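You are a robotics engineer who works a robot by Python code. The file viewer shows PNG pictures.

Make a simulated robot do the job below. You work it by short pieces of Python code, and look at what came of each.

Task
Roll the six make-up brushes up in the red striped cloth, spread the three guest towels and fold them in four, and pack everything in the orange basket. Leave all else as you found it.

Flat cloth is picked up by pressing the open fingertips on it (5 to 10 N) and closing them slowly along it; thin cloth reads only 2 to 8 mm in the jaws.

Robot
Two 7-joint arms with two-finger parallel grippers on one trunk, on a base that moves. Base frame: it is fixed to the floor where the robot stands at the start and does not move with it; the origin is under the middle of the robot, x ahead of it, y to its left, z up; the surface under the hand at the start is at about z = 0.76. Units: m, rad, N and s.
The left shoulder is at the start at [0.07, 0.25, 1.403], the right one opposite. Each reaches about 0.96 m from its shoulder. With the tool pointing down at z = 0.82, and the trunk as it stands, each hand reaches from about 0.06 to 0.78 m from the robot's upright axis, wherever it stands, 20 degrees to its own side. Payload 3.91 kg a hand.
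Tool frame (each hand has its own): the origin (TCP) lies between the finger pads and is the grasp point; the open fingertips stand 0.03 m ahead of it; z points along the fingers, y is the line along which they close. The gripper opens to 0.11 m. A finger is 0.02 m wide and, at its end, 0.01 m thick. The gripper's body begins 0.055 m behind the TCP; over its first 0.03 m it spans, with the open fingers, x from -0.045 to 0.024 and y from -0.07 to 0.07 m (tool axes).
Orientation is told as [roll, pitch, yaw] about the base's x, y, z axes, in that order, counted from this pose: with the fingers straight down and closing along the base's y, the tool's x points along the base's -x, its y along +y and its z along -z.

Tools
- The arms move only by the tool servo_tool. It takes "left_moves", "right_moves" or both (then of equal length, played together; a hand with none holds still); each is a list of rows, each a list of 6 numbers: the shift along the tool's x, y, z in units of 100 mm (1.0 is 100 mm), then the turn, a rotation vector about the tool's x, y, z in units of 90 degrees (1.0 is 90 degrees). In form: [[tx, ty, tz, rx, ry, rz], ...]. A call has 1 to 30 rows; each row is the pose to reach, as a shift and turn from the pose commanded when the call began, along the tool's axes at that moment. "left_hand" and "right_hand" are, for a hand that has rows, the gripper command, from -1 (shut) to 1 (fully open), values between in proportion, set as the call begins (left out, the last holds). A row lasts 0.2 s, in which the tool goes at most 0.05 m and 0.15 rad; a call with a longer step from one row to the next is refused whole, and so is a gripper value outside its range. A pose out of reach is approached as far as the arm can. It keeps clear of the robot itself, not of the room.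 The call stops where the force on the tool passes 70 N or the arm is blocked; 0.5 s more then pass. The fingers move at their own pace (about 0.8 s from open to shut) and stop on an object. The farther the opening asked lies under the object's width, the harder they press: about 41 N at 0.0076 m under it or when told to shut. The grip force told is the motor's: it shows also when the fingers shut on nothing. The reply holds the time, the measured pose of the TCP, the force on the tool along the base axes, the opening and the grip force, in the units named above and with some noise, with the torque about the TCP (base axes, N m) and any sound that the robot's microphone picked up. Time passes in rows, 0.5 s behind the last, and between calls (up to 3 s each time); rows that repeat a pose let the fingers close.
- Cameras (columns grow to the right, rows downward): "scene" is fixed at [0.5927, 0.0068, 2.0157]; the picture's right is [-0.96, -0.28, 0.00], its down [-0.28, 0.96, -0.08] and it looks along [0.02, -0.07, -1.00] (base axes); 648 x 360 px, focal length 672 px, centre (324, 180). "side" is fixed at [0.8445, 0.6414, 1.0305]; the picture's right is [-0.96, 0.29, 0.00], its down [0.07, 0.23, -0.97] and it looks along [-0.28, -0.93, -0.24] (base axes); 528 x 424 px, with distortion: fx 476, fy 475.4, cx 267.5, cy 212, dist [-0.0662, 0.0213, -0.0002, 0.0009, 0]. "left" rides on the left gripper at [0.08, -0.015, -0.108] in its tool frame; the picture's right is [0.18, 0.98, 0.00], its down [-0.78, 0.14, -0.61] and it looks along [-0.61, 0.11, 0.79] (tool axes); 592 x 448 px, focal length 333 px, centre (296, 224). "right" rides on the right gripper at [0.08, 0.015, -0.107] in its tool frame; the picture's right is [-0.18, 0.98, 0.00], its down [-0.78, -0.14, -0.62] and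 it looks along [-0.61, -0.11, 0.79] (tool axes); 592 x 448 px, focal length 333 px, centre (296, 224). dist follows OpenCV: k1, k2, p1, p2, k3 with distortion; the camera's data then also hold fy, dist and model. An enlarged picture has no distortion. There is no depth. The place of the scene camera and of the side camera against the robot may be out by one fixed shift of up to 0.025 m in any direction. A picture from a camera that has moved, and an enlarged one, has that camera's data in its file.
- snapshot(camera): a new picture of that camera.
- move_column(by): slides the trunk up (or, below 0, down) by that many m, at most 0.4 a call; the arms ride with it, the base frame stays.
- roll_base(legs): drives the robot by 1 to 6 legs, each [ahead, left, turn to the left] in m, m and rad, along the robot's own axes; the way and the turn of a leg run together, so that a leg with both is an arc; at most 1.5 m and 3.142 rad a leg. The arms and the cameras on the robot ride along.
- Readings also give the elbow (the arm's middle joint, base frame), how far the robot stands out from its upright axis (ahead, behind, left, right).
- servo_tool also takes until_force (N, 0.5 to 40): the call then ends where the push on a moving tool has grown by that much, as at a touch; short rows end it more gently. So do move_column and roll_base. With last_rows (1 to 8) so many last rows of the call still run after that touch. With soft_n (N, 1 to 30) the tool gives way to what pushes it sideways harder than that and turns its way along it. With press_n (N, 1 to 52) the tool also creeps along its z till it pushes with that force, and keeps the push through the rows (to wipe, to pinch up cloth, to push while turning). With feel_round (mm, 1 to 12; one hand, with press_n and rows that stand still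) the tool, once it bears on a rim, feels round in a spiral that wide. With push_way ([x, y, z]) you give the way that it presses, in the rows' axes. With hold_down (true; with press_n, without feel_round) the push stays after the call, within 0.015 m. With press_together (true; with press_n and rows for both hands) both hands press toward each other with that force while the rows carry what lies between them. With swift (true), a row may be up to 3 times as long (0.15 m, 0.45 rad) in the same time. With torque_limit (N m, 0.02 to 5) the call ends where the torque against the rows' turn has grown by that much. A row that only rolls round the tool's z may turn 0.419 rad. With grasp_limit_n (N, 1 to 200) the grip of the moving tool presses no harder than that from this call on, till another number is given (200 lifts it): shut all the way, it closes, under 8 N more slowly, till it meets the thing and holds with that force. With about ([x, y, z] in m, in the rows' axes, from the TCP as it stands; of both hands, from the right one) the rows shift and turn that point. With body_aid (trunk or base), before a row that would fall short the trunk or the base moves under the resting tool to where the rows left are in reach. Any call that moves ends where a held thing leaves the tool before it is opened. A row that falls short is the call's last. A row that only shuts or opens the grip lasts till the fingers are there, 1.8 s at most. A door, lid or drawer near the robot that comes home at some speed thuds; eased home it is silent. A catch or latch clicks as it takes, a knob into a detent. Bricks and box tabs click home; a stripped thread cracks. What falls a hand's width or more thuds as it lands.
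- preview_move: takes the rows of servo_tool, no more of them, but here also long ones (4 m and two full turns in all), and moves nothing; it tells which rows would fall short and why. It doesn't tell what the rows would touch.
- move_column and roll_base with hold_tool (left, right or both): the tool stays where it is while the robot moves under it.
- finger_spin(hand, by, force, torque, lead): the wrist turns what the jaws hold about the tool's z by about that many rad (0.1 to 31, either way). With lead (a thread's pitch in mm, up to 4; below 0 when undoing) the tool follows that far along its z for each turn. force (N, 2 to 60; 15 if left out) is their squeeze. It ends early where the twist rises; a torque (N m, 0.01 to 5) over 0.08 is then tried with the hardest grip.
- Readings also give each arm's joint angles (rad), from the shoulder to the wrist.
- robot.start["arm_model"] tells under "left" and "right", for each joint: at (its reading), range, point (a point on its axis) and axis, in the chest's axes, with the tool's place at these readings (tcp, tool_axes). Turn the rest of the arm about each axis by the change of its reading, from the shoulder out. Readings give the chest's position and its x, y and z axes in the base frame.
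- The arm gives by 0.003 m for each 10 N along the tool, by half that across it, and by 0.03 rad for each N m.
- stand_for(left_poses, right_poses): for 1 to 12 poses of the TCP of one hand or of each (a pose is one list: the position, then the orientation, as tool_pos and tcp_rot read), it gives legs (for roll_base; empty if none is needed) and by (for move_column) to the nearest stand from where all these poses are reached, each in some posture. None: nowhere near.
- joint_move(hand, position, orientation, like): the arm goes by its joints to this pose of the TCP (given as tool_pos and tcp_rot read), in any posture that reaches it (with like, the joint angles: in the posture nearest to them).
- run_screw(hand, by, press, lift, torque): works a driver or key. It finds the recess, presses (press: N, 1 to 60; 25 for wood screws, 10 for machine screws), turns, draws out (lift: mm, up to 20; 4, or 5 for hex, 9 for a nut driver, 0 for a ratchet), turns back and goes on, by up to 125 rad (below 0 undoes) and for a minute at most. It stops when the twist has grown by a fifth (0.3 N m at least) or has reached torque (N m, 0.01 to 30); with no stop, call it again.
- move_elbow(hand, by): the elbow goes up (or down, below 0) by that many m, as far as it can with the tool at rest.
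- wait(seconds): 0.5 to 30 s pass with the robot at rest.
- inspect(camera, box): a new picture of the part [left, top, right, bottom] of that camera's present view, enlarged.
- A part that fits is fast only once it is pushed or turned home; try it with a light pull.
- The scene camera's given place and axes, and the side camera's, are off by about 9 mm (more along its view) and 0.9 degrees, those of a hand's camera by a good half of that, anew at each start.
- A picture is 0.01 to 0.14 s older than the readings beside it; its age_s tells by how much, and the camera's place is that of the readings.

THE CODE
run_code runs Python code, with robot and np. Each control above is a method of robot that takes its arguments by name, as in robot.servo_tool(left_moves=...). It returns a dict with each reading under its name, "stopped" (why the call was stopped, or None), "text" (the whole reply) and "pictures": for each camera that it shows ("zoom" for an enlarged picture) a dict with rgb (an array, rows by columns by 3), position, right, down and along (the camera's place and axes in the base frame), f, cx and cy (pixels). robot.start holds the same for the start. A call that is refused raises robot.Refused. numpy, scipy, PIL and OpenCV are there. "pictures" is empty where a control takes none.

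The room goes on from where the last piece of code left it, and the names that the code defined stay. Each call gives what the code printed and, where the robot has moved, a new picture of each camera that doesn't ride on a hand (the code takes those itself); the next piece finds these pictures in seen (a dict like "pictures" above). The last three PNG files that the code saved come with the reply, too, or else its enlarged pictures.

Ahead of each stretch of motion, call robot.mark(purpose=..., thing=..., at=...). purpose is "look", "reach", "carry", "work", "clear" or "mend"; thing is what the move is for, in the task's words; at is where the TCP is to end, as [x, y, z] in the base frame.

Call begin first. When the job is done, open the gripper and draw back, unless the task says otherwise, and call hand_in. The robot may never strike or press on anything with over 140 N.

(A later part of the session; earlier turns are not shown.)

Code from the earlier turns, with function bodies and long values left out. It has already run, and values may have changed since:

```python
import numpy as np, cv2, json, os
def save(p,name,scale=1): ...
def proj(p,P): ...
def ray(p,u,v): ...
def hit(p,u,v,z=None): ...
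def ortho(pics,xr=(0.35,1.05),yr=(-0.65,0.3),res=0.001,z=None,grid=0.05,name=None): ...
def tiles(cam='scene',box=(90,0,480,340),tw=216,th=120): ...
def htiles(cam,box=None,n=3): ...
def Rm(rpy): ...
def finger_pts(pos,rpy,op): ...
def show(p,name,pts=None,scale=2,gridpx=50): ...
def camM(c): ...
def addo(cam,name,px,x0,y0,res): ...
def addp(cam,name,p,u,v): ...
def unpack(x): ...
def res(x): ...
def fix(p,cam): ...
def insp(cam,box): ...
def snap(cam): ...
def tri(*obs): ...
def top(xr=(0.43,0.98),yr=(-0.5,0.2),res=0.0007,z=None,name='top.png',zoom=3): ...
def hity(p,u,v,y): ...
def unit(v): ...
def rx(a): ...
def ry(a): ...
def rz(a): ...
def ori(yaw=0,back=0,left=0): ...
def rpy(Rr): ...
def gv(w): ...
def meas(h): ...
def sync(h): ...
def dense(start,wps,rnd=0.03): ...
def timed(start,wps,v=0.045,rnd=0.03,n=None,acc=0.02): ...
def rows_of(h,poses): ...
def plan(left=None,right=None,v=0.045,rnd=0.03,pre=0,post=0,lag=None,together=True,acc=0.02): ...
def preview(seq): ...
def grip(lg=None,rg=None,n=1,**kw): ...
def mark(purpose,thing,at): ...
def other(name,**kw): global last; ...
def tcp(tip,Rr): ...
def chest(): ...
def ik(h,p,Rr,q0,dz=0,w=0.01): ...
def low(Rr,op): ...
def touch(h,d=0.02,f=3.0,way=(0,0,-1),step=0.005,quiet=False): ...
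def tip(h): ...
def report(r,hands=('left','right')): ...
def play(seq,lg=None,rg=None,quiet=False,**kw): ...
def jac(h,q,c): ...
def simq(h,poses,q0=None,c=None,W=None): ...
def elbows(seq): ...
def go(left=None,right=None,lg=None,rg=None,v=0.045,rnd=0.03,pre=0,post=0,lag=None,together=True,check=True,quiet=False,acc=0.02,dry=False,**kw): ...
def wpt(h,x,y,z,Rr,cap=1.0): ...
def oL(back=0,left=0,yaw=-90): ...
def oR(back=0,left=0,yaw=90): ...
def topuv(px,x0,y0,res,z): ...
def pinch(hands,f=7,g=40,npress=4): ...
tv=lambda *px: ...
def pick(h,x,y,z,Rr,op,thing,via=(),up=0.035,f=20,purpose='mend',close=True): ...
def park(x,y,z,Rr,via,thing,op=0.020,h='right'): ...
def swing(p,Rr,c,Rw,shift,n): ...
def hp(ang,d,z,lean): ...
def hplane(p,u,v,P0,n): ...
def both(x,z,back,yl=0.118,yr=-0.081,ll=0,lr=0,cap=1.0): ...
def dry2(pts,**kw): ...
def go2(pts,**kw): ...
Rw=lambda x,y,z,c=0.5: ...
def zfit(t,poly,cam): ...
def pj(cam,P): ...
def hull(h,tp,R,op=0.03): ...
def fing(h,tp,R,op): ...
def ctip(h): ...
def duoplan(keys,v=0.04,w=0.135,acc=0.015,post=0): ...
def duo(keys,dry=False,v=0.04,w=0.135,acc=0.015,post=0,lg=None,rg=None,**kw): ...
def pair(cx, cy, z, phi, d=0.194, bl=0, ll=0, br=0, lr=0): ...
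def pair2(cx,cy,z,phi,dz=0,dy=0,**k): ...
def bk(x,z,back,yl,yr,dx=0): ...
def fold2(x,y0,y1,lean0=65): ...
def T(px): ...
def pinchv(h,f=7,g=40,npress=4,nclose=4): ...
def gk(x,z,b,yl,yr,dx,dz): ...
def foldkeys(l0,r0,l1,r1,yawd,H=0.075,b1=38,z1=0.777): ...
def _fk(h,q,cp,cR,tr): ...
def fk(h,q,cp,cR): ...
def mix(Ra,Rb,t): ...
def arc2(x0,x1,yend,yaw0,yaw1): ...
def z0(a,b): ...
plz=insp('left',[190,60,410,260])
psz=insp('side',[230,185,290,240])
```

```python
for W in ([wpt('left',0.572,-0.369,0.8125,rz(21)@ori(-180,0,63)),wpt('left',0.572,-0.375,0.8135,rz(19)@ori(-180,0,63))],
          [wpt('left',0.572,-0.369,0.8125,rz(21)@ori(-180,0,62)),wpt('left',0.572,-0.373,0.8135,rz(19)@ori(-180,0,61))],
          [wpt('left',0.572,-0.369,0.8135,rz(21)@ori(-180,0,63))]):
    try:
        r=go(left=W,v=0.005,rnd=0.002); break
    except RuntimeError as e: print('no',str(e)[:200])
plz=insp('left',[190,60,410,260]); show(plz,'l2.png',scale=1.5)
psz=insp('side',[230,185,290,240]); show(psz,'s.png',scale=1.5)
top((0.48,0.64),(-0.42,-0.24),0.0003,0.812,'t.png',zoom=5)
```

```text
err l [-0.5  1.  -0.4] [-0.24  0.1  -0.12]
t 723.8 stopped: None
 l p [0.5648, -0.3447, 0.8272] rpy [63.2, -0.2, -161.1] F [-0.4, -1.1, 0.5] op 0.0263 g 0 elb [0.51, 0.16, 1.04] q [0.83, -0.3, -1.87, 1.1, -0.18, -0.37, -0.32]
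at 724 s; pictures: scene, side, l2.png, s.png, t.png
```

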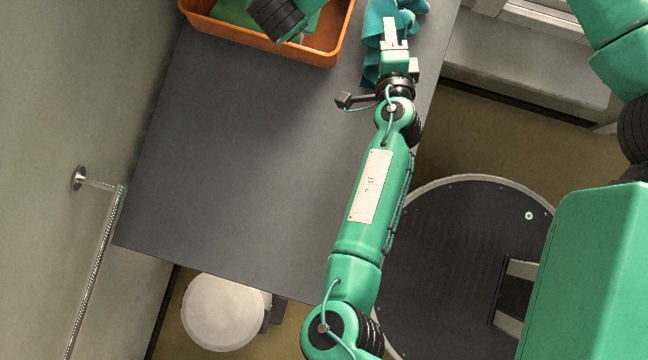

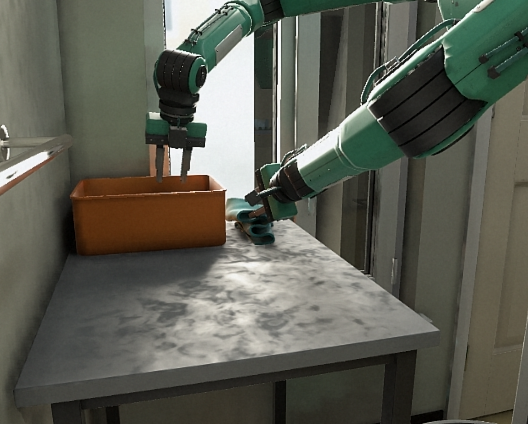

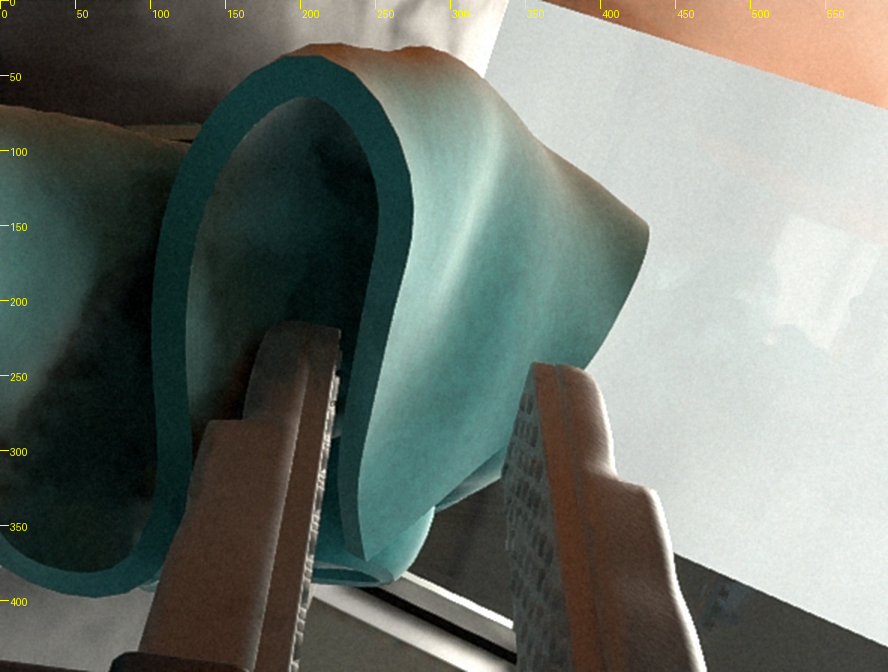

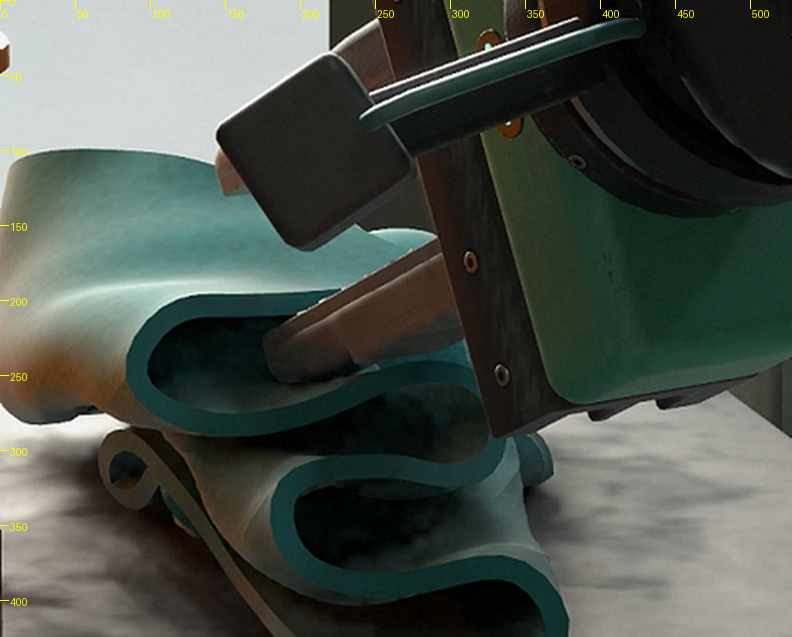

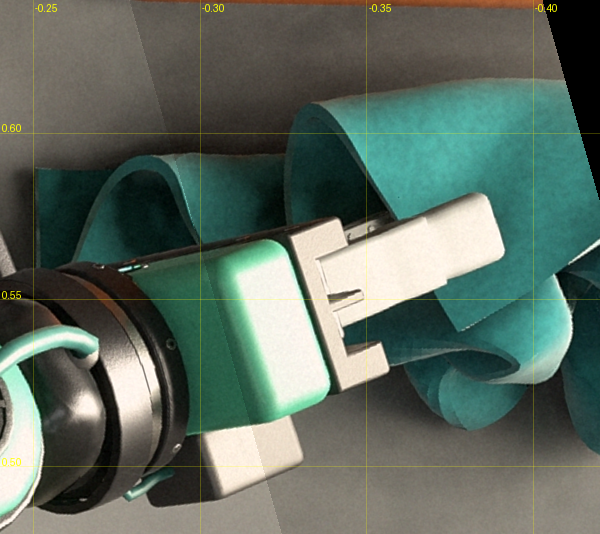

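```python
RB4=rz(19)@ori(-180,0,63)
mark('reach','teal guest towel',[0.562,-0.345,0.819])
W=[wpt('left',0.571,-0.3715,0.805,RB4)]
r=go(left=W,v=0.005,lg=0,grasp_limit_n=7,post=3)
r=grip(lg=0,n=2,grasp_limit_n=40)
plz=insp('left',[190,60,410,260]); show(plz,'l2.png',scale=1.5)
psz=insp('side',[230,185,290,240]); show(psz,'s.png',scale=1.5)
top((0.48,0.64),(-0.42,-0.24),0.0003,0.808,'t.png',zoom=5)
```

```text
Traceback (most recent call last):
  File "code263", line 4, in <module>
    r=go(left=W,v=0.005,lg=0,grasp_limit_n=7,post=3)
  File "code28", line 13, in go
    if 'every row is in reach' not in tx: raise RuntimeError(tx+str(el))
                                          ^^^^^^^^^^^^^^^^^^^^^^^^^^^^^^
RuntimeError: left hand would fall short: row 2, 3, 4, 5 (row 2: the arm would meet the robot's body; short by 0.007 m and 0.0 rad; the last pose is in reach with the trunk moved by -0.05 m; with body_aid the robot looks for a place from which the rows are in reach){'left': {'ymin': np.float64(0.162), 'ymax': np.float64(0.163), 'zmin': np.float64(1.04), 'end': array([0.5 , 0.16, 1.04]), 'q': array([ 0.81, -0.3 , -1.86,  1.07, -0.19, -0.35, -0.31]), 'margin': array([1.96, 0.1 , 0.7 , 1.04, 2.67, 1.65, 2.69])}}
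at 724 s; pictures: scene, side
```

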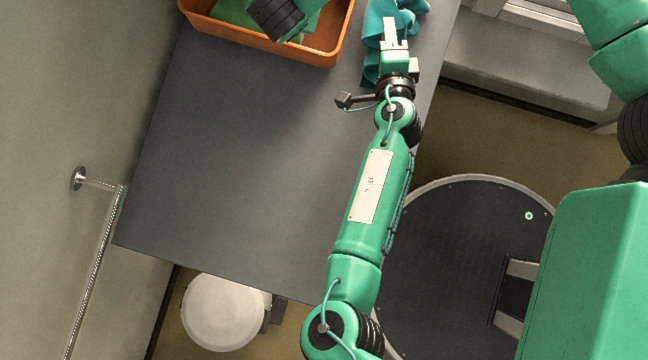

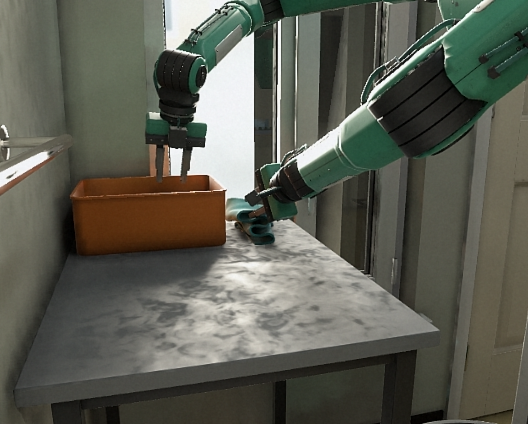

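```python
done=False
for yw,ln,tp in ((17,63,(0.572,-0.371,0.806)),(15,63,(0.572,-0.371,0.806)),(16,62,(0.572,-0.370,0.808)),(16,63,(0.572,-0.371,0.811))):
    RB4=rz(yw)@ori(-180,0,ln)
    try:
        r=go(left=[wpt('left',*tp,RB4)],v=0.005,lg=0,grasp_limit_n=7,post=3); done=True; print(yw,ln,tp); break
    except RuntimeError as e: print('no',str(e)[:120])
if done: r=grip(lg=0,n=2,grasp_limit_n=40)
plz=insp('left',[190,60,410,260]); show(plz,'l2.png',scale=1.5)
psz=insp('side',[230,185,290,240]); show(psz,'s.png',scale=1.5)
top((0.48,0.64),(-0.42,-0.24),0.0003,0.808,'t.png',zoom=5)
```

```text
err l [-0.3 -0.4 -0.1] [ 0.05  0.14 -0.18]
t 725.4 stopped: None
 l p [0.5659, -0.3418, 0.82] rpy [62.9, -0.1, -163.2] F [-0.6, -1.6, 0.5] op 0.0025 g 38 elb [0.51, 0.17, 1.05] q [0.84, -0.29, -1.88, 1.08, -0.16, -0.32, -0.32]
 extra {'left_mean force': [-0.34, -1.61, 0.42], 'right_mean force': [0.33, 0.22, -0.72]}
17 63 (0.572, -0.371, 0.806)
  err l [ 0.  -0.1 -0.1] [ 0.13  0.28 -0.18]
t 726.1 stopped: None
 l p [0.5659, -0.3419, 0.8199] rpy [62.8, -0.2, -163.2] F [-0.3, -1.5, 0.4] op 0.0025 g 37 elb [0.51, 0.17, 1.05] q [0.84, -0.29, -1.89, 1.08, -0.16, -0.32, -0.32]
 extra {'left_mean force': [-0.27, -1.55, 0.38], 'right_mean force': [0.32, 0.2, -0.74]}
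at 726 s; pictures: scene, side, l2.png, s.png, t.png
```

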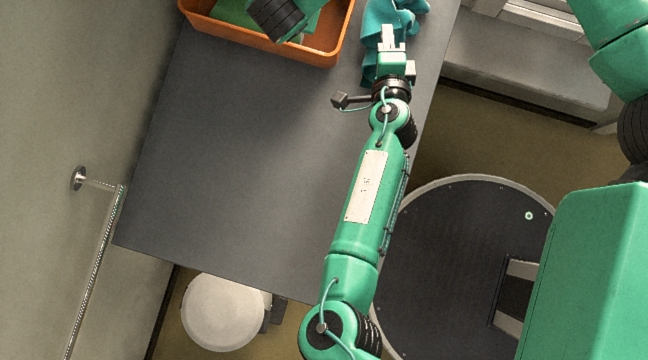

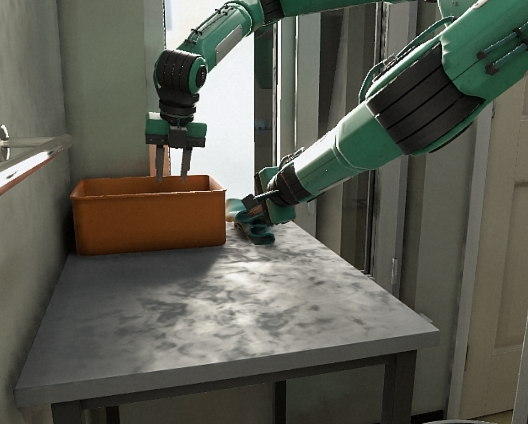

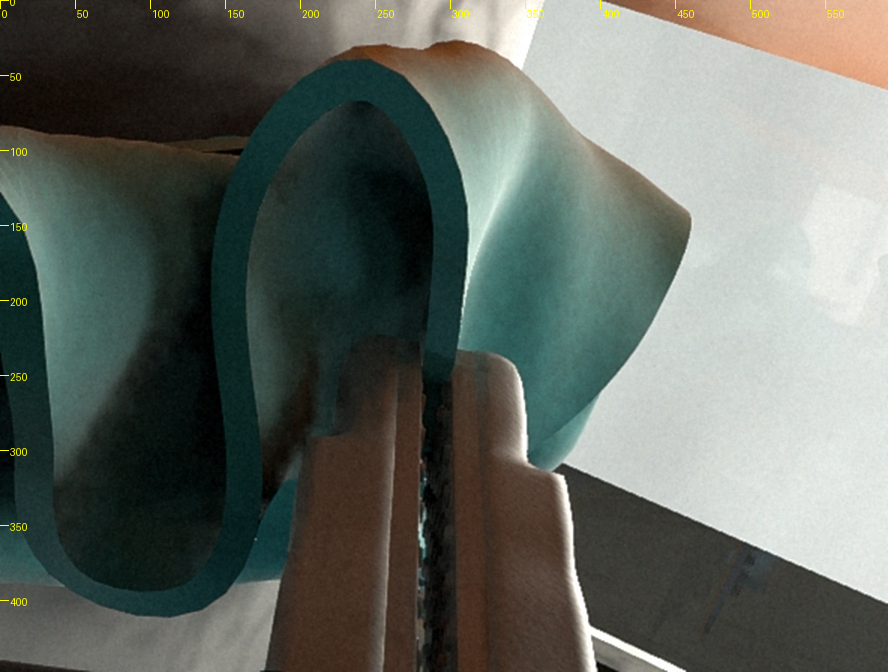

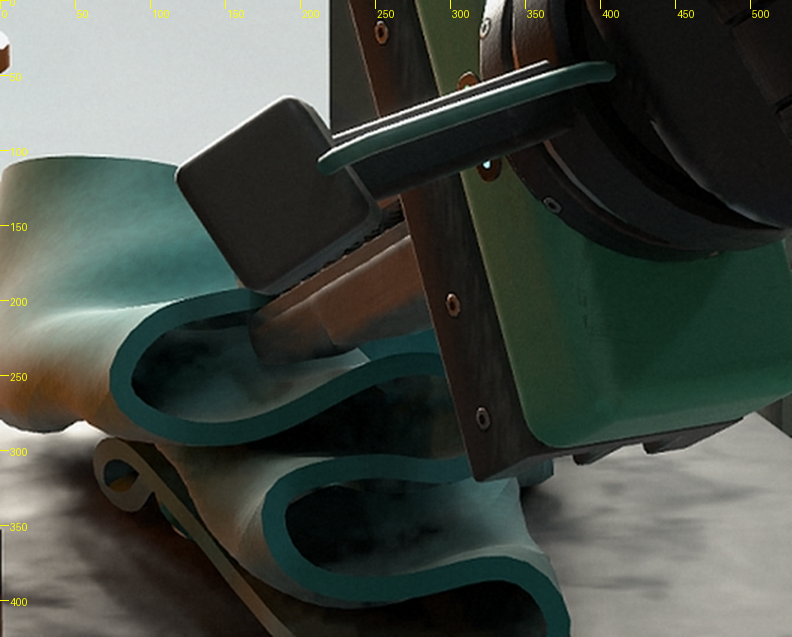

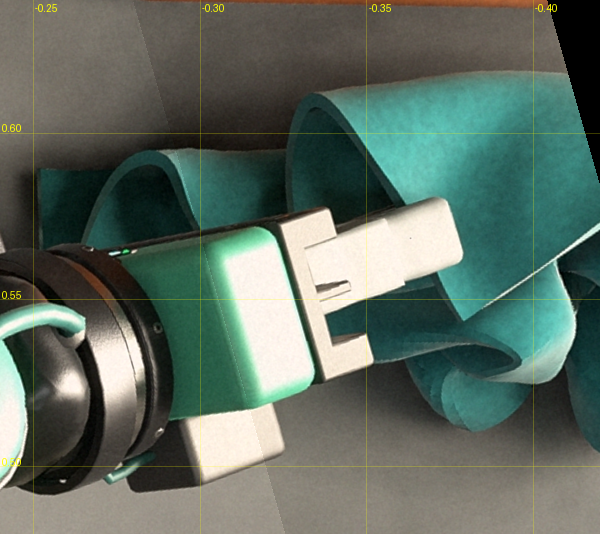

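```python
for Rend in (oL(10,0),oL(10,-15),oL(0,-25)):
    WL=[wpt('left',0.572,-0.335,0.87,rz(15)@ori(-180,0,60)),wpt('left',0.578,-0.23,1.0,rz(10)@ori(-165,0,46)),wpt('left',0.61,-0.06,1.125,ori(-128,6,22)),wpt('left',0.65,0.09,1.16,Rend)]
    try: r=go(left=WL,dry=True,v=0.04)
    except Exception as e: print('ERR',str(e)[:500])
```

```text
19 every row is in reach {'left': {'ymin': np.float64(0.17), 'ymax': np.float64(0.416), 'zmin': np.float64(1.057), 'end': array([0.53, 0.42, 1.54]), 'q': array([ 2.27,  0.34, -2.12,  2.03,  1.9 , -1.06, -0.1 ]), 'margin': array([0.7 , 0.12, 0.44, 0.47, 0.96, 0.95, 2.54])}}
20 every row is in reach {'left': {'ymin': np.float64(0.171), 'ymax': np.float64(0.364), 'zmin': np.float64(1.057), 'end': array([0.54, 0.35, 1.56]), 'q': array([ 2.3 ,  0.16, -2.15,  1.95,  1.96, -1.23, -0.12]), 'margin': array([0.67, 0.12, 0.41, 0.5 , 0.9 , 0.77, 2.54])}}
22 every row is in reach {'left': {'ymin': np.float64(0.17), 'ymax': np.float64(0.359), 'zmin': np.float64(1.056), 'end': array([0.55, 0.31, 1.54]), 'q': array([ 2.25,  0.06, -2.17,  1.77,  2.13, -1.44, -0.23]), 'margin': array([0.72, 0.12, 0.39, 0.51, 0.74, 0.57, 2.54])}}
at 726 s; pictures: scene, side
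```

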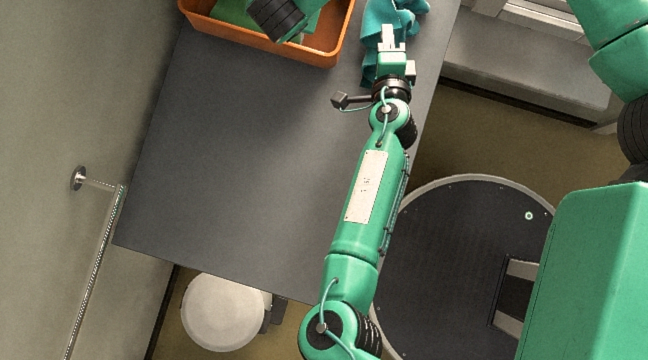

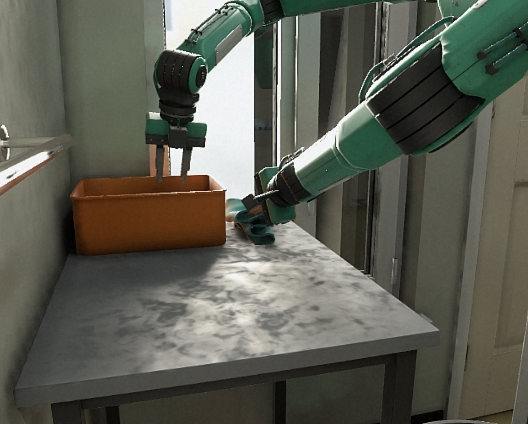

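```python
Rend=oL(8,-12)
WL=[wpt('left',0.572,-0.335,0.87,rz(15)@ori(-180,0,60)),wpt('left',0.578,-0.24,1.0,rz(10)@ori(-165,0,46)),wpt('left',0.605,-0.08,1.125,ori(-128,6,22)),wpt('left',0.64,0.09,1.16,Rend)]
mark('work','teal guest towel',[0.636,0.084,1.19])
r=go(left=WL,v=0.035)
ps=insp('side',[120,0,420,300]); show(ps,'s.png',scale=2)
pl=snap('left'); show(pl,'l.png',scale=1.5)
pc=insp('scene',[200,100,420,340]); show(pc,'c.png',scale=2)
```

```text
err l [ 2.4  0.9 -0.3] [-0.2   0.32 -0.35]
t 731.0 stopped: None
 l p [0.6402, 0.0887, 1.1893] rpy [7.7, 11.8, -90.4] F [-0.7, -0.9, -0.6] op 0.0025 g 37 elb [0.53, 0.36, 1.56] q [2.3, 0.21, -2.14, 1.98, 1.99, -1.2, -0.13]
at 734 s; pictures: scene, side, s.png, l.png, c.png
```

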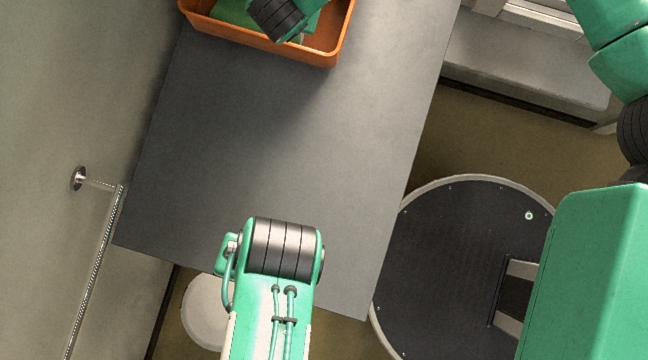

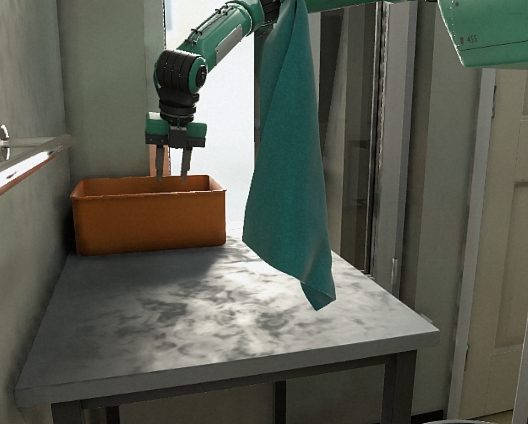

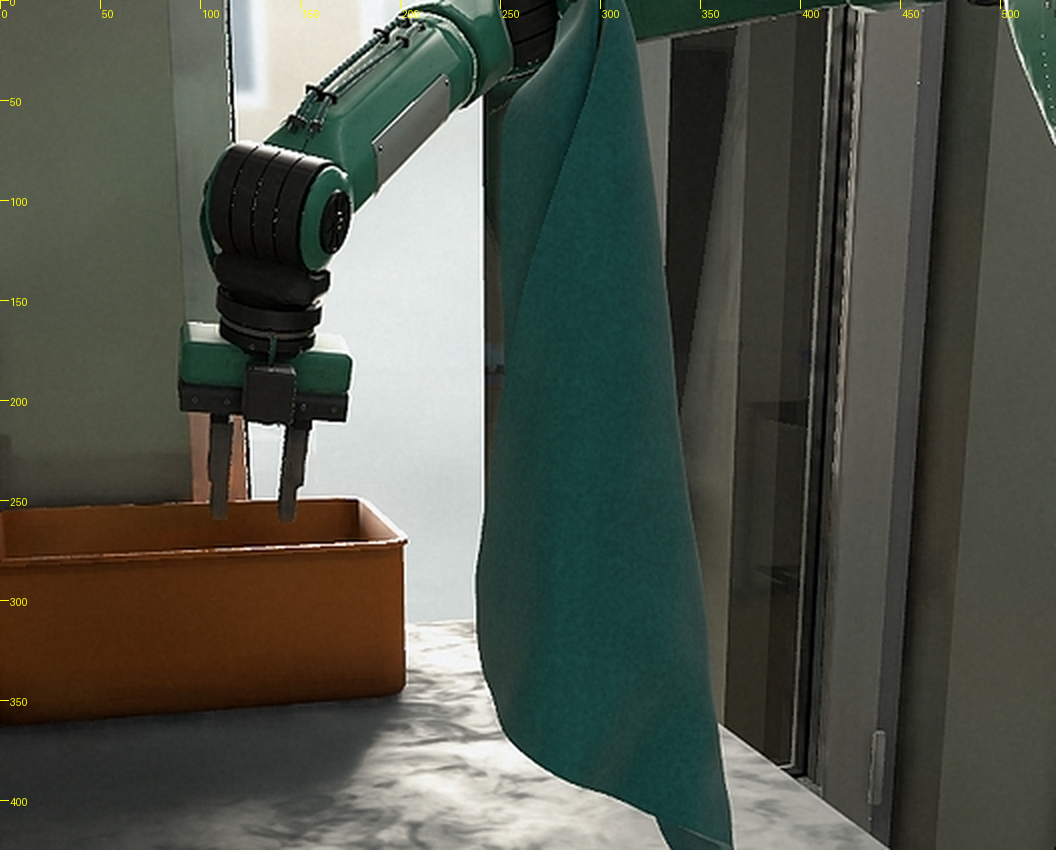

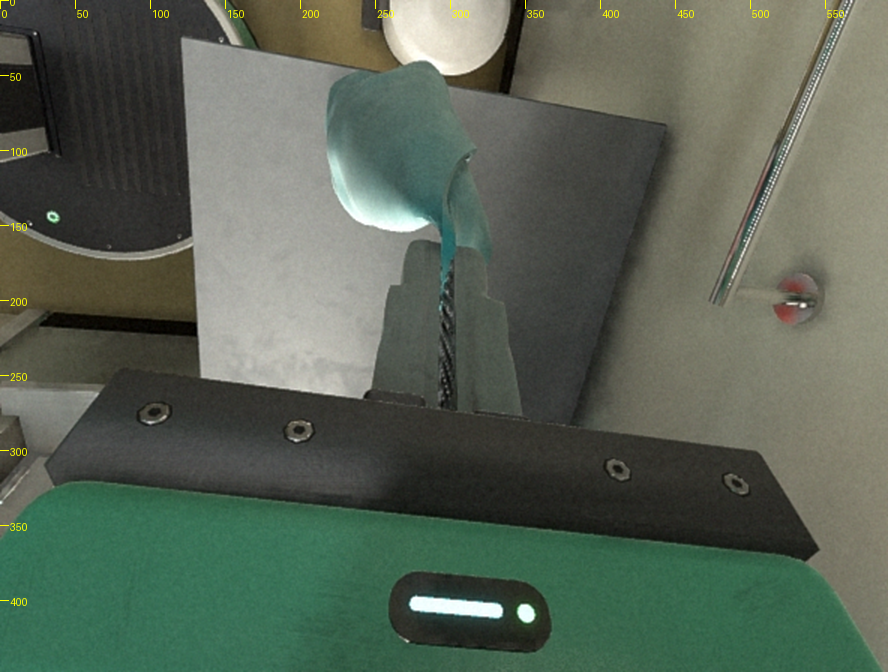

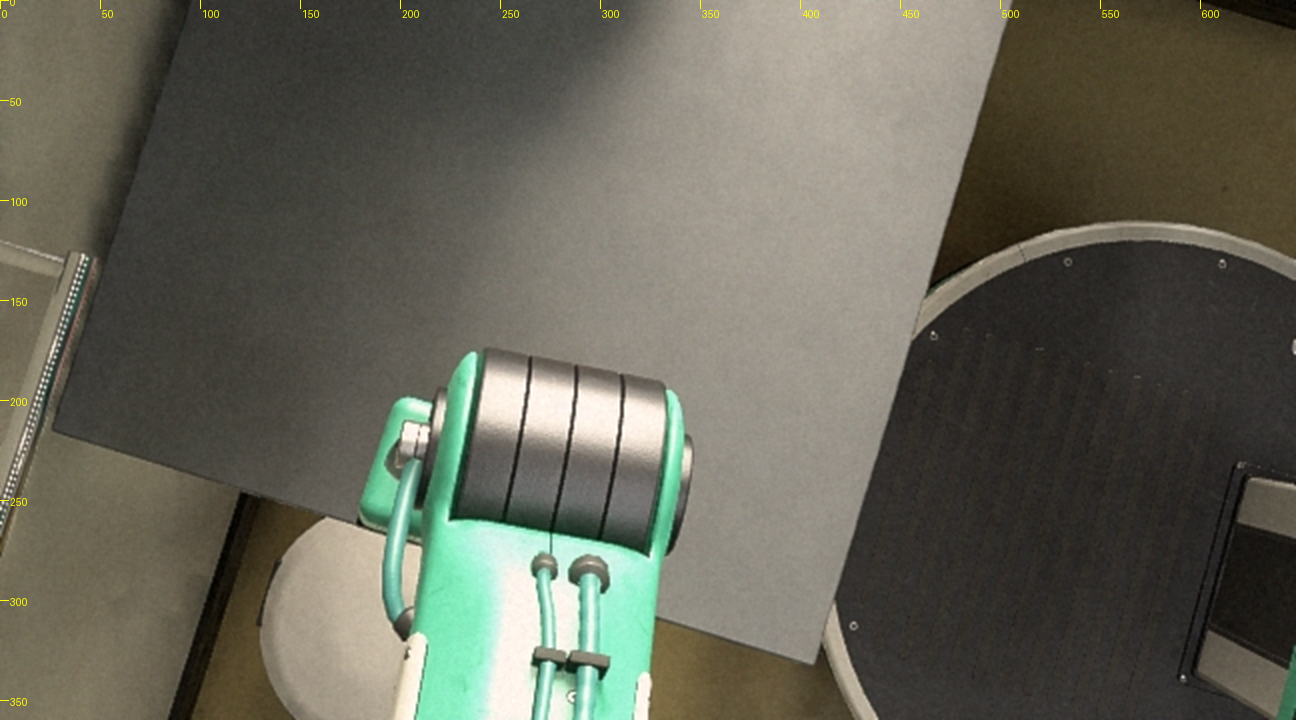

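```python
ps=insp('side',[200,150,380,330]); show(ps,'s.png',scale=2)
pl=insp('left',[190,25,370,200]); show(pl,'l.png',scale=2)
ps2=insp('side',[200,0,380,170]); show(ps2,'s2.png',scale=2)
```

```text
at 739 s; pictures: s.png, l.png, s2.png
```

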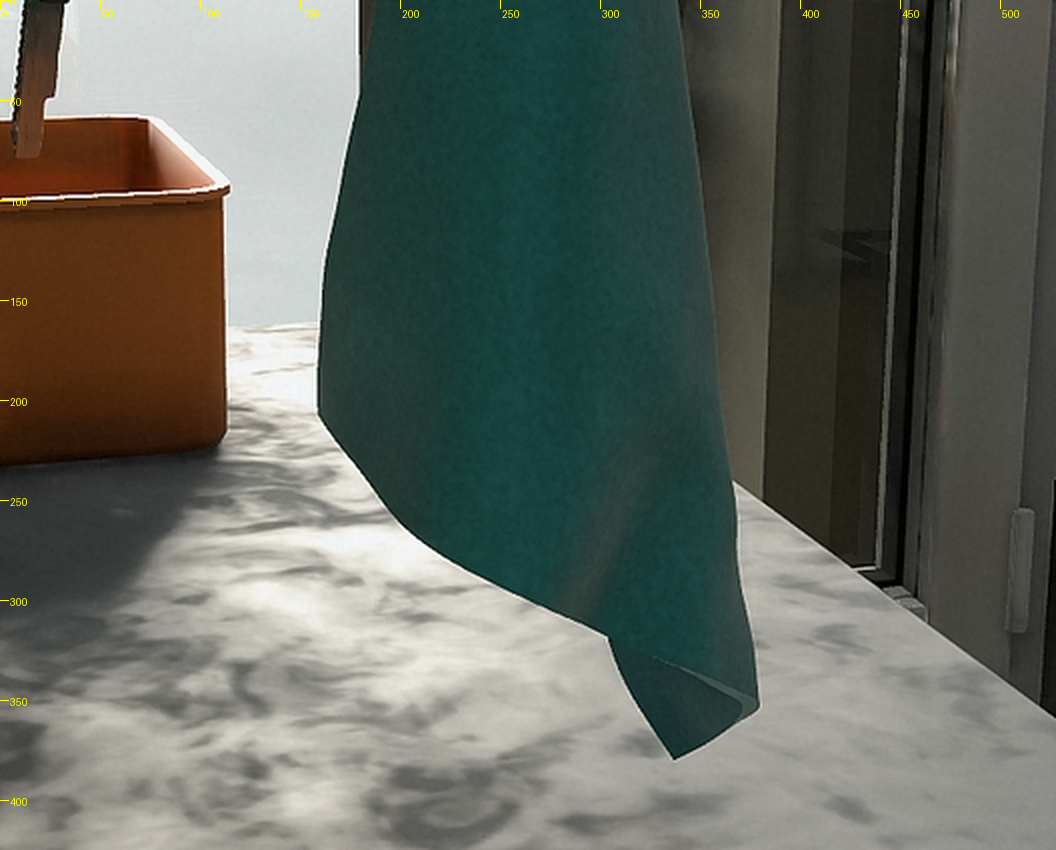

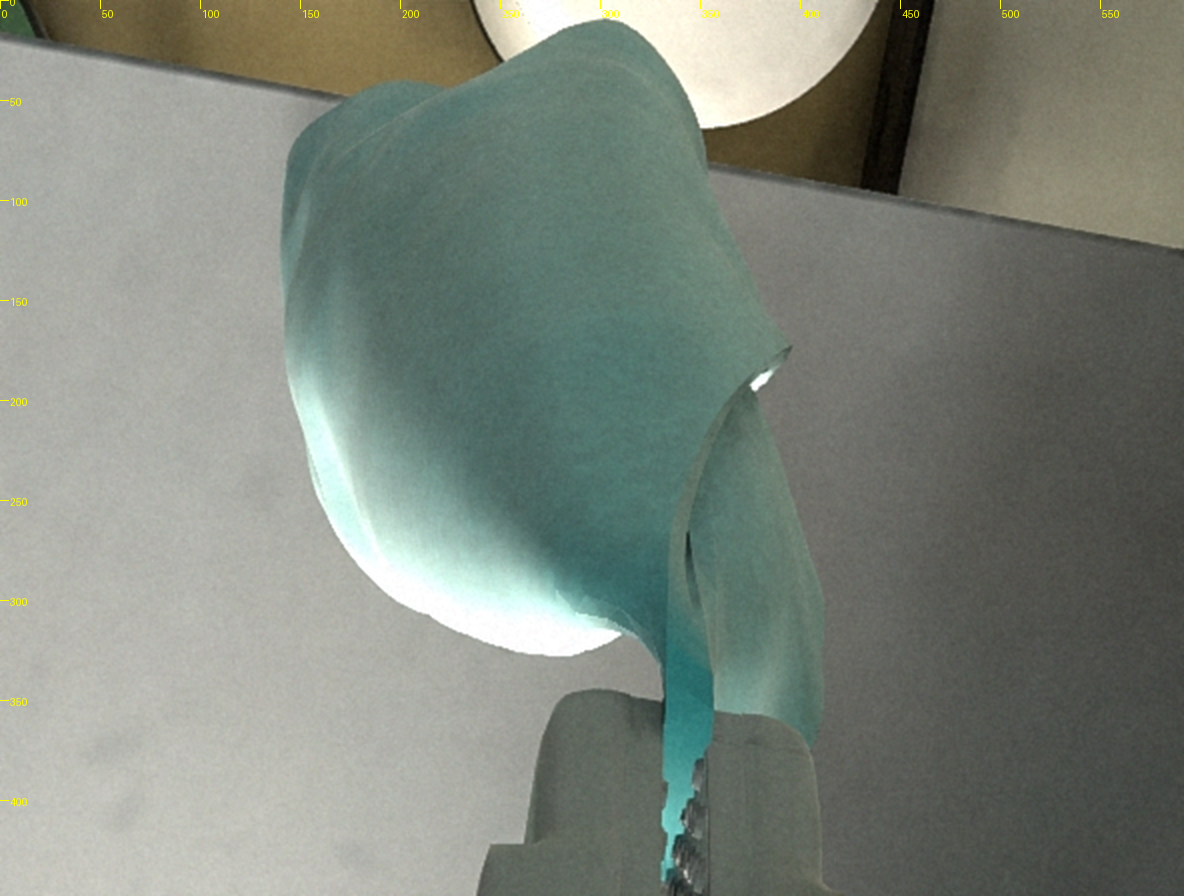

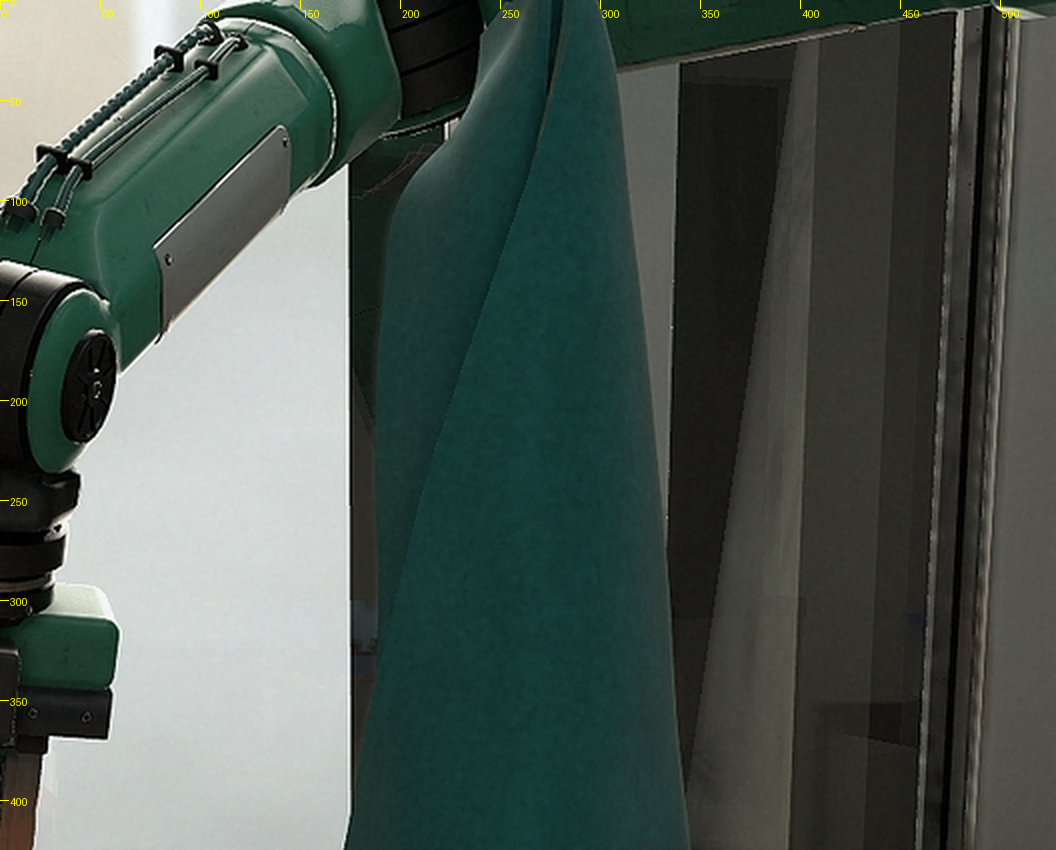

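```python
P,e=tri((pl,395,173),(ps,159,207)); print(P,e,np.linalg.norm(P-ctip('left')),ctip('left'))
for y in (0.0,0.03,0.06,0.09,0.12,0.15):
    Q=hity(ps,159,207,y); print('side corner',Q.round(3),np.linalg.norm(Q-ctip('left')).round(3),pj(pl,Q+np.array([0.0025,0.004,0])).round())
for y in (0.03,0.06,0.09,0.12):
    Q=hity(ps,337,379,y); print('low corner',Q.round(3),np.linalg.norm(Q-ctip('left')).round(3),pj(pl,Q).round())
for z in (0.85,0.88,0.91,0.94,0.97):
    Q=hit(pl,395,173,z); print('lcam corner',Q.round(3),np.linalg.norm(Q-ctip('left')).round(3),pj(ps,Q).round())
```

```text
[0.7082 0.1173 0.8917] 0.0053 0.27726730195867455 [0.64237519 0.09087665 1.15974115]
side corner [ 0.674 -0.     0.855] 0.319 [284. 369.]
side corner [0.682 0.03  0.864] 0.304 [306. 322.]
side corner [0.689 0.06  0.873] 0.292 [329. 270.]
side corner [0.696 0.09  0.882] 0.283 [355. 214.]
side corner [0.704 0.12  0.891] 0.277 [383. 152.]
side corner [0.711 0.15  0.9  ] 0.275 [413.  83.]
low corner [0.569 0.03  0.744] 0.427 [103. 261.]
low corner [0.582 0.06  0.759] 0.407 [124. 218.]
low corner [0.595 0.09  0.774] 0.389 [147. 171.]
low corner [0.608 0.12  0.789] 0.374 [172. 119.]
lcam corner [0.723 0.113 0.85 ] 0.321 [118. 286.]
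lcam corner [0.716 0.115 0.88 ] 0.29 [132. 228.]
lcam corner [0.709 0.117 0.91 ] 0.26 [146. 168.]
lcam corner [0.702 0.119 0.94 ] 0.229 [161. 107.]
lcam corner [0.695 0.122 0.97 ] 0.199 [176.  44.]
at 739 s; pictures: none, as the robot has not moved
```

```python
print(pl['position'],pl['along'])
Lh=[wpt('left',0.635,0.11,1.16,ori(-140,5,0))]
RA=rz(-15)@oR(0,-52)
Rw=[wpt('right',0.735,-0.27,0.925,ori(88,5,8)),wpt('right',0.68,-0.10,0.94,rz(-8)@oR(0,-25)),wpt('right',0.665,0.0,0.935,RA)]
try: r=go(left=Lh,right=Rw,dry=True)
except Exception as e: print('ERR',str(e)[:700])
# later left poses
for b0 in (15,28):
    L2=Lh+[wpt('left',0.70,0.15,1.08,ori(-205,b0*0.7,8)),wpt('left',0.77,0.145,1.02,ori(-268,b0,8)),wpt('left',0.66,0.145,0.88,ori(-270,b0+8,5)),wpt('left',0.55,0.145,0.785,ori(-270,42,0))]
    for n in (3,5):
        try: r=go(left=L2[:n],dry=True,v=0.05)
        except Exception as e: print('ERR',str(e)[:700])
```

```text
[0.61431514 0.14742671 1.31309146] [ 0.19987265 -0.43830132 -0.87636063]
12 every row is in reach {'left': {'ymin': np.float64(0.364), 'ymax': np.float64(0.452), 'zmin': np.float64(1.509), 'end': array([0.54, 0.45, 1.51]), 'q': array([ 2.18,  0.44, -2.03,  2.05,  1.92, -1.18, -1.01]), 'margin': array([0.67, 0.61, 0.42, 0.46, 0.88, 0.8 , 1.99])}, 'right': {'ymin': np.float64(-0.504), 'ymax': np.float64(-0.492), 'zmin': np.float64(1.187), 'end': array([ 0.48, -0.49,  1.19]), 'q': array([ 1.15,  0.86, -1.72,  1.99,  1.31, -0.37, -0.24]), 'margin': array([1.44, 1.26, 0.55, 0.52, 1.38, 0.74, 2.43])}}
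25 left hand would fall short: row 23, 24, 25 (row 23: joint 7 at its end (1 is at the shoulder); short by 0.013 m and 0.157 rad; another posture of the arm reaches the last pose; with body_aid the robot looks for a place from which the rows are in reach) {'left': {'ymin': np.float64(0.366), 'ymax': np.float64(0.504), 'zmin': np.float64(1.397), 'end': array([0.58, 0.48, 1.4 ]), 'q': array([ 1.87,  0.51, -2.15,  1.83,  1.48, -0.89, -3.32]), 'margin': array([ 0.68,  0.61,  0.42,  0.46,  0.88,  0.81, -0.32])}}
31 left hand would fall short: row 21, 22 (row 21: joint 7 at its end (1 is at the shoulder); short by 0.012 m and 0.14 rad; another posture of the arm reaches the last pose; with body_aid the robot looks for a place from which the rows are in reach) {'left': {'ymin': np.float64(0.366), 'ymax': np.float64(0.504), 'zmin': np.float64(1.148), 'end': array([0.59, 0.4 , 1.15]), 'q': array([ 1.2 ,  0.3 , -2.43,  2.09,  0.09, -1.55, -2.32]), 'margin': array([ 0.68,  0.61,  0.13,  0.39,  0.88,  0.45, -0.23])}}
25 every row is in reach {'left': {'ymin': np.float64(0.366), 'ymax': np.float64(0.495), 'zmin': np.float64(1.447), 'end': array([0.58, 0.45, 1.45]), 'q': array([ 2.01,  0.42, -2.37,  1.96,  1.09, -0.73, -2.85]), 'margin': array([0.68, 0.61, 0.19, 0.4 , 0.88, 0.81, 0.15])}}
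31 every row is in reach {'left': {'ymin': np.float64(0.366), 'ymax': np.float64(0.494), 'zmin': np.float64(1.172), 'end': array([0.6 , 0.37, 1.17]), 'q': array([ 1.27,  0.2 , -2.53,  2.09,  0.15, -1.54, -2.19]), 'margin': array([0.68, 0.6 , 0.03, 0.38, 0.88, 0.47, 0.23])}}
at 739 s; pictures: scene, side
```

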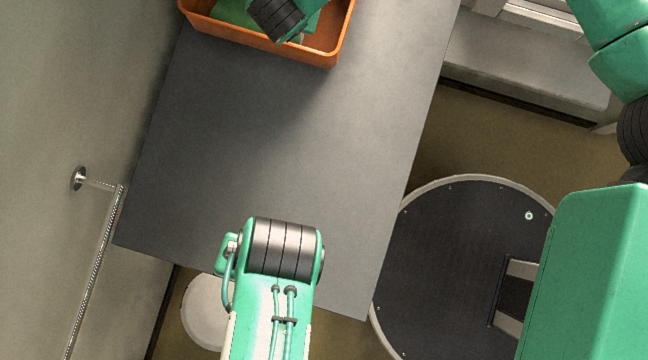

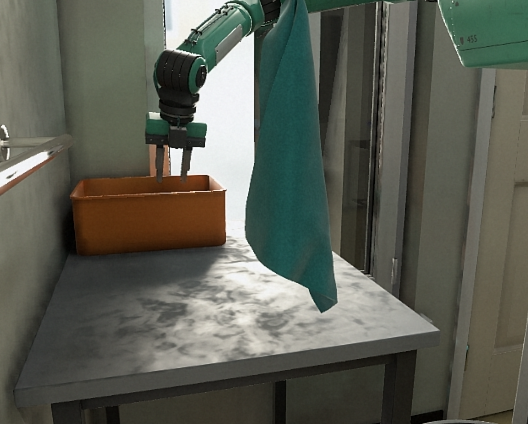

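```python
mark('reach','teal guest towel',[0.66,-0.02,0.953])
r=go(left=Lh,right=Rw,rg=0.044)
import time
pr=snap('right'); show(pr,'r.png',scale=1.7)
pl=insp('left',[190,0,410,200]); show(pl,'l.png',scale=1.5)
ps=insp('side',[190,100,430,340]); show(ps,'s.png',scale=1.7)
```

```text
err l [ 0.1  0.  -0.5] [-0.24 -0.14 -0.1 ]
  err r [-0.5 -1.3  0. ] [ 0.09  0.23 -0.03]
t 741.6 stopped: None
 l p [0.6345, 0.114, 1.1899] rpy [3.5, 3.8, -140.0] F [-0.7, -0.8, -0.4] op 0.0025 g 37 elb [0.54, 0.46, 1.51] q [2.18, 0.45, -2.02, 2.06, 1.91, -1.18, -1.0]
 r p [0.6574, -0.0251, 0.9535] rpy [0.4, -52.0, 74.7] F [-1.6, -0.6, 1.4] op 0.0442 g 0 elb [0.48, -0.49, 1.19] q [1.15, 0.87, -1.71, 2.0, 1.3, -0.38, -0.23]
at 742 s; pictures: scene, side, r.png, l.png, s.png
```

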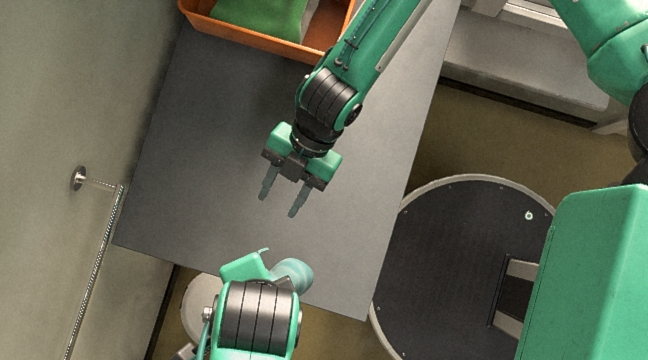

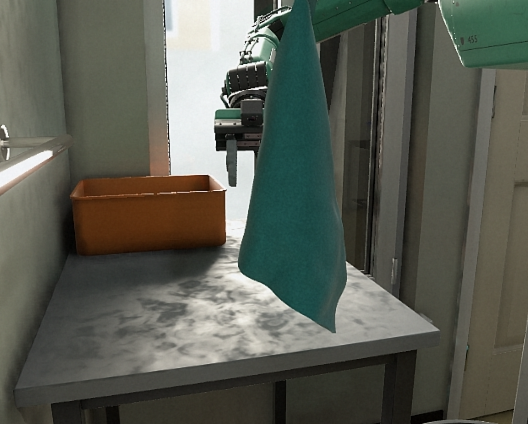

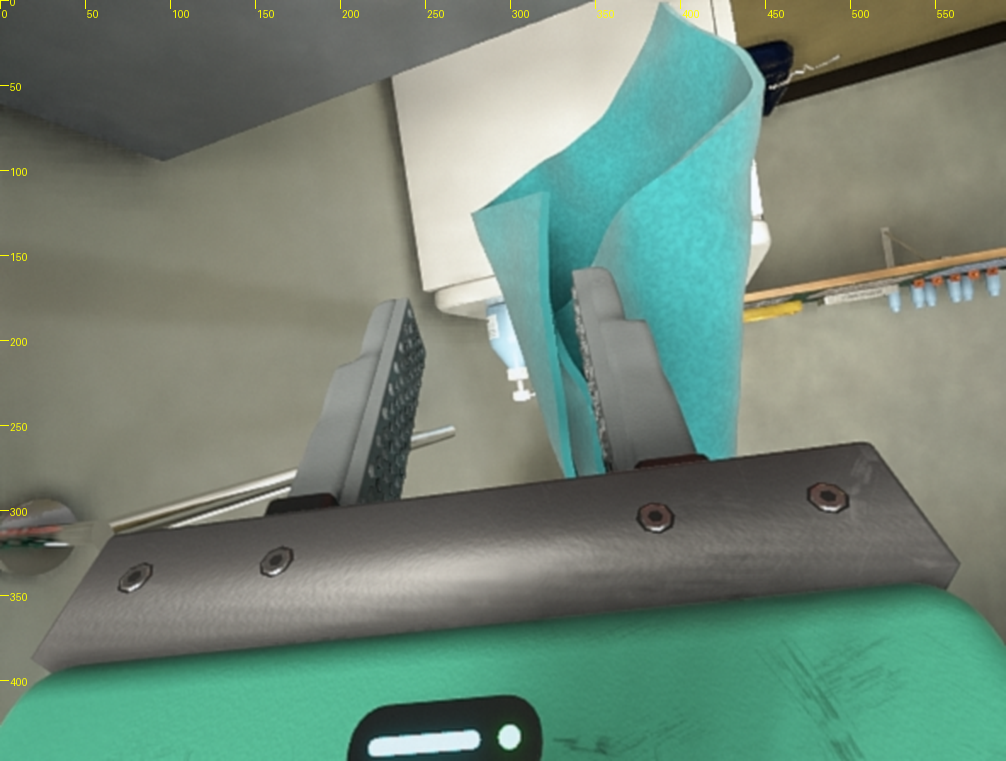

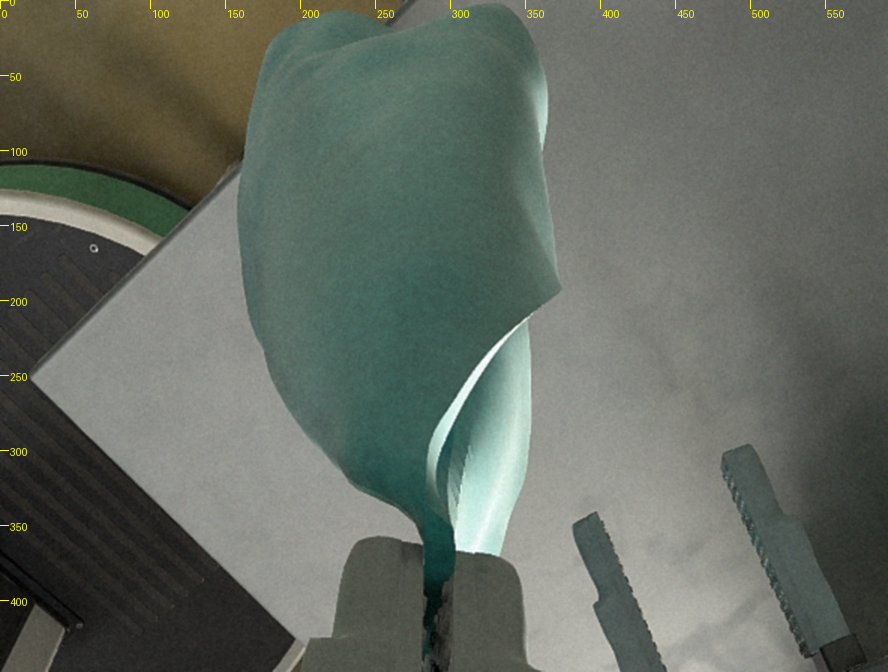

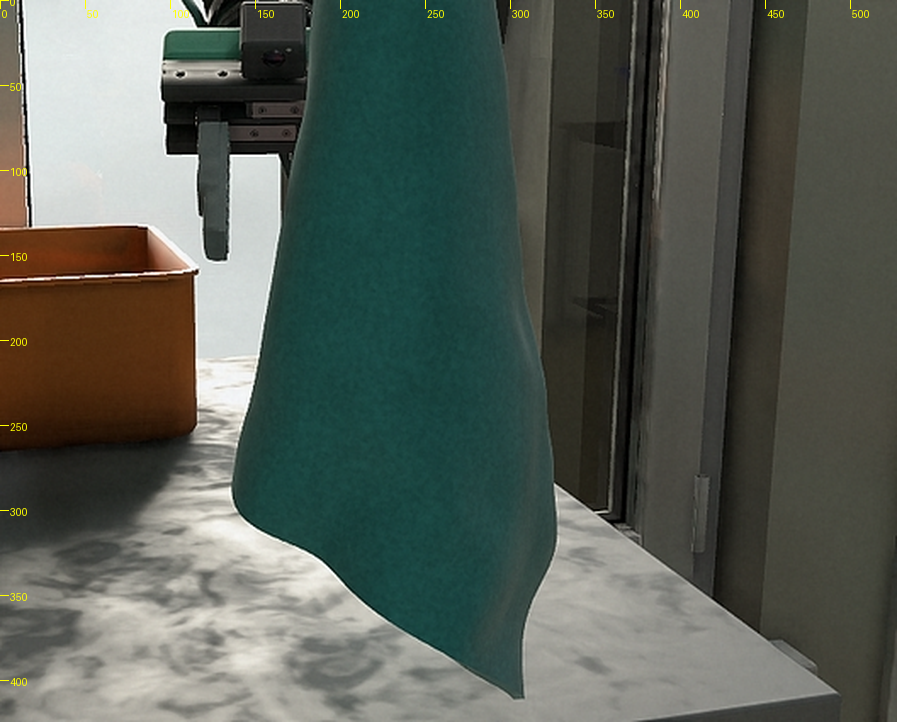

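```python
pr=insp('right',[240,60,460,290]); show(pr,'r.png',scale=1.7)
pl=insp('left',[190,0,410,200]); show(pl,'l.png',scale=1.5)
pc=insp('scene',[230,170,340,310]); show(pc,'c.png',scale=1.5)
```

```text
at 742 s; pictures: r.png, l.png, c.png
```

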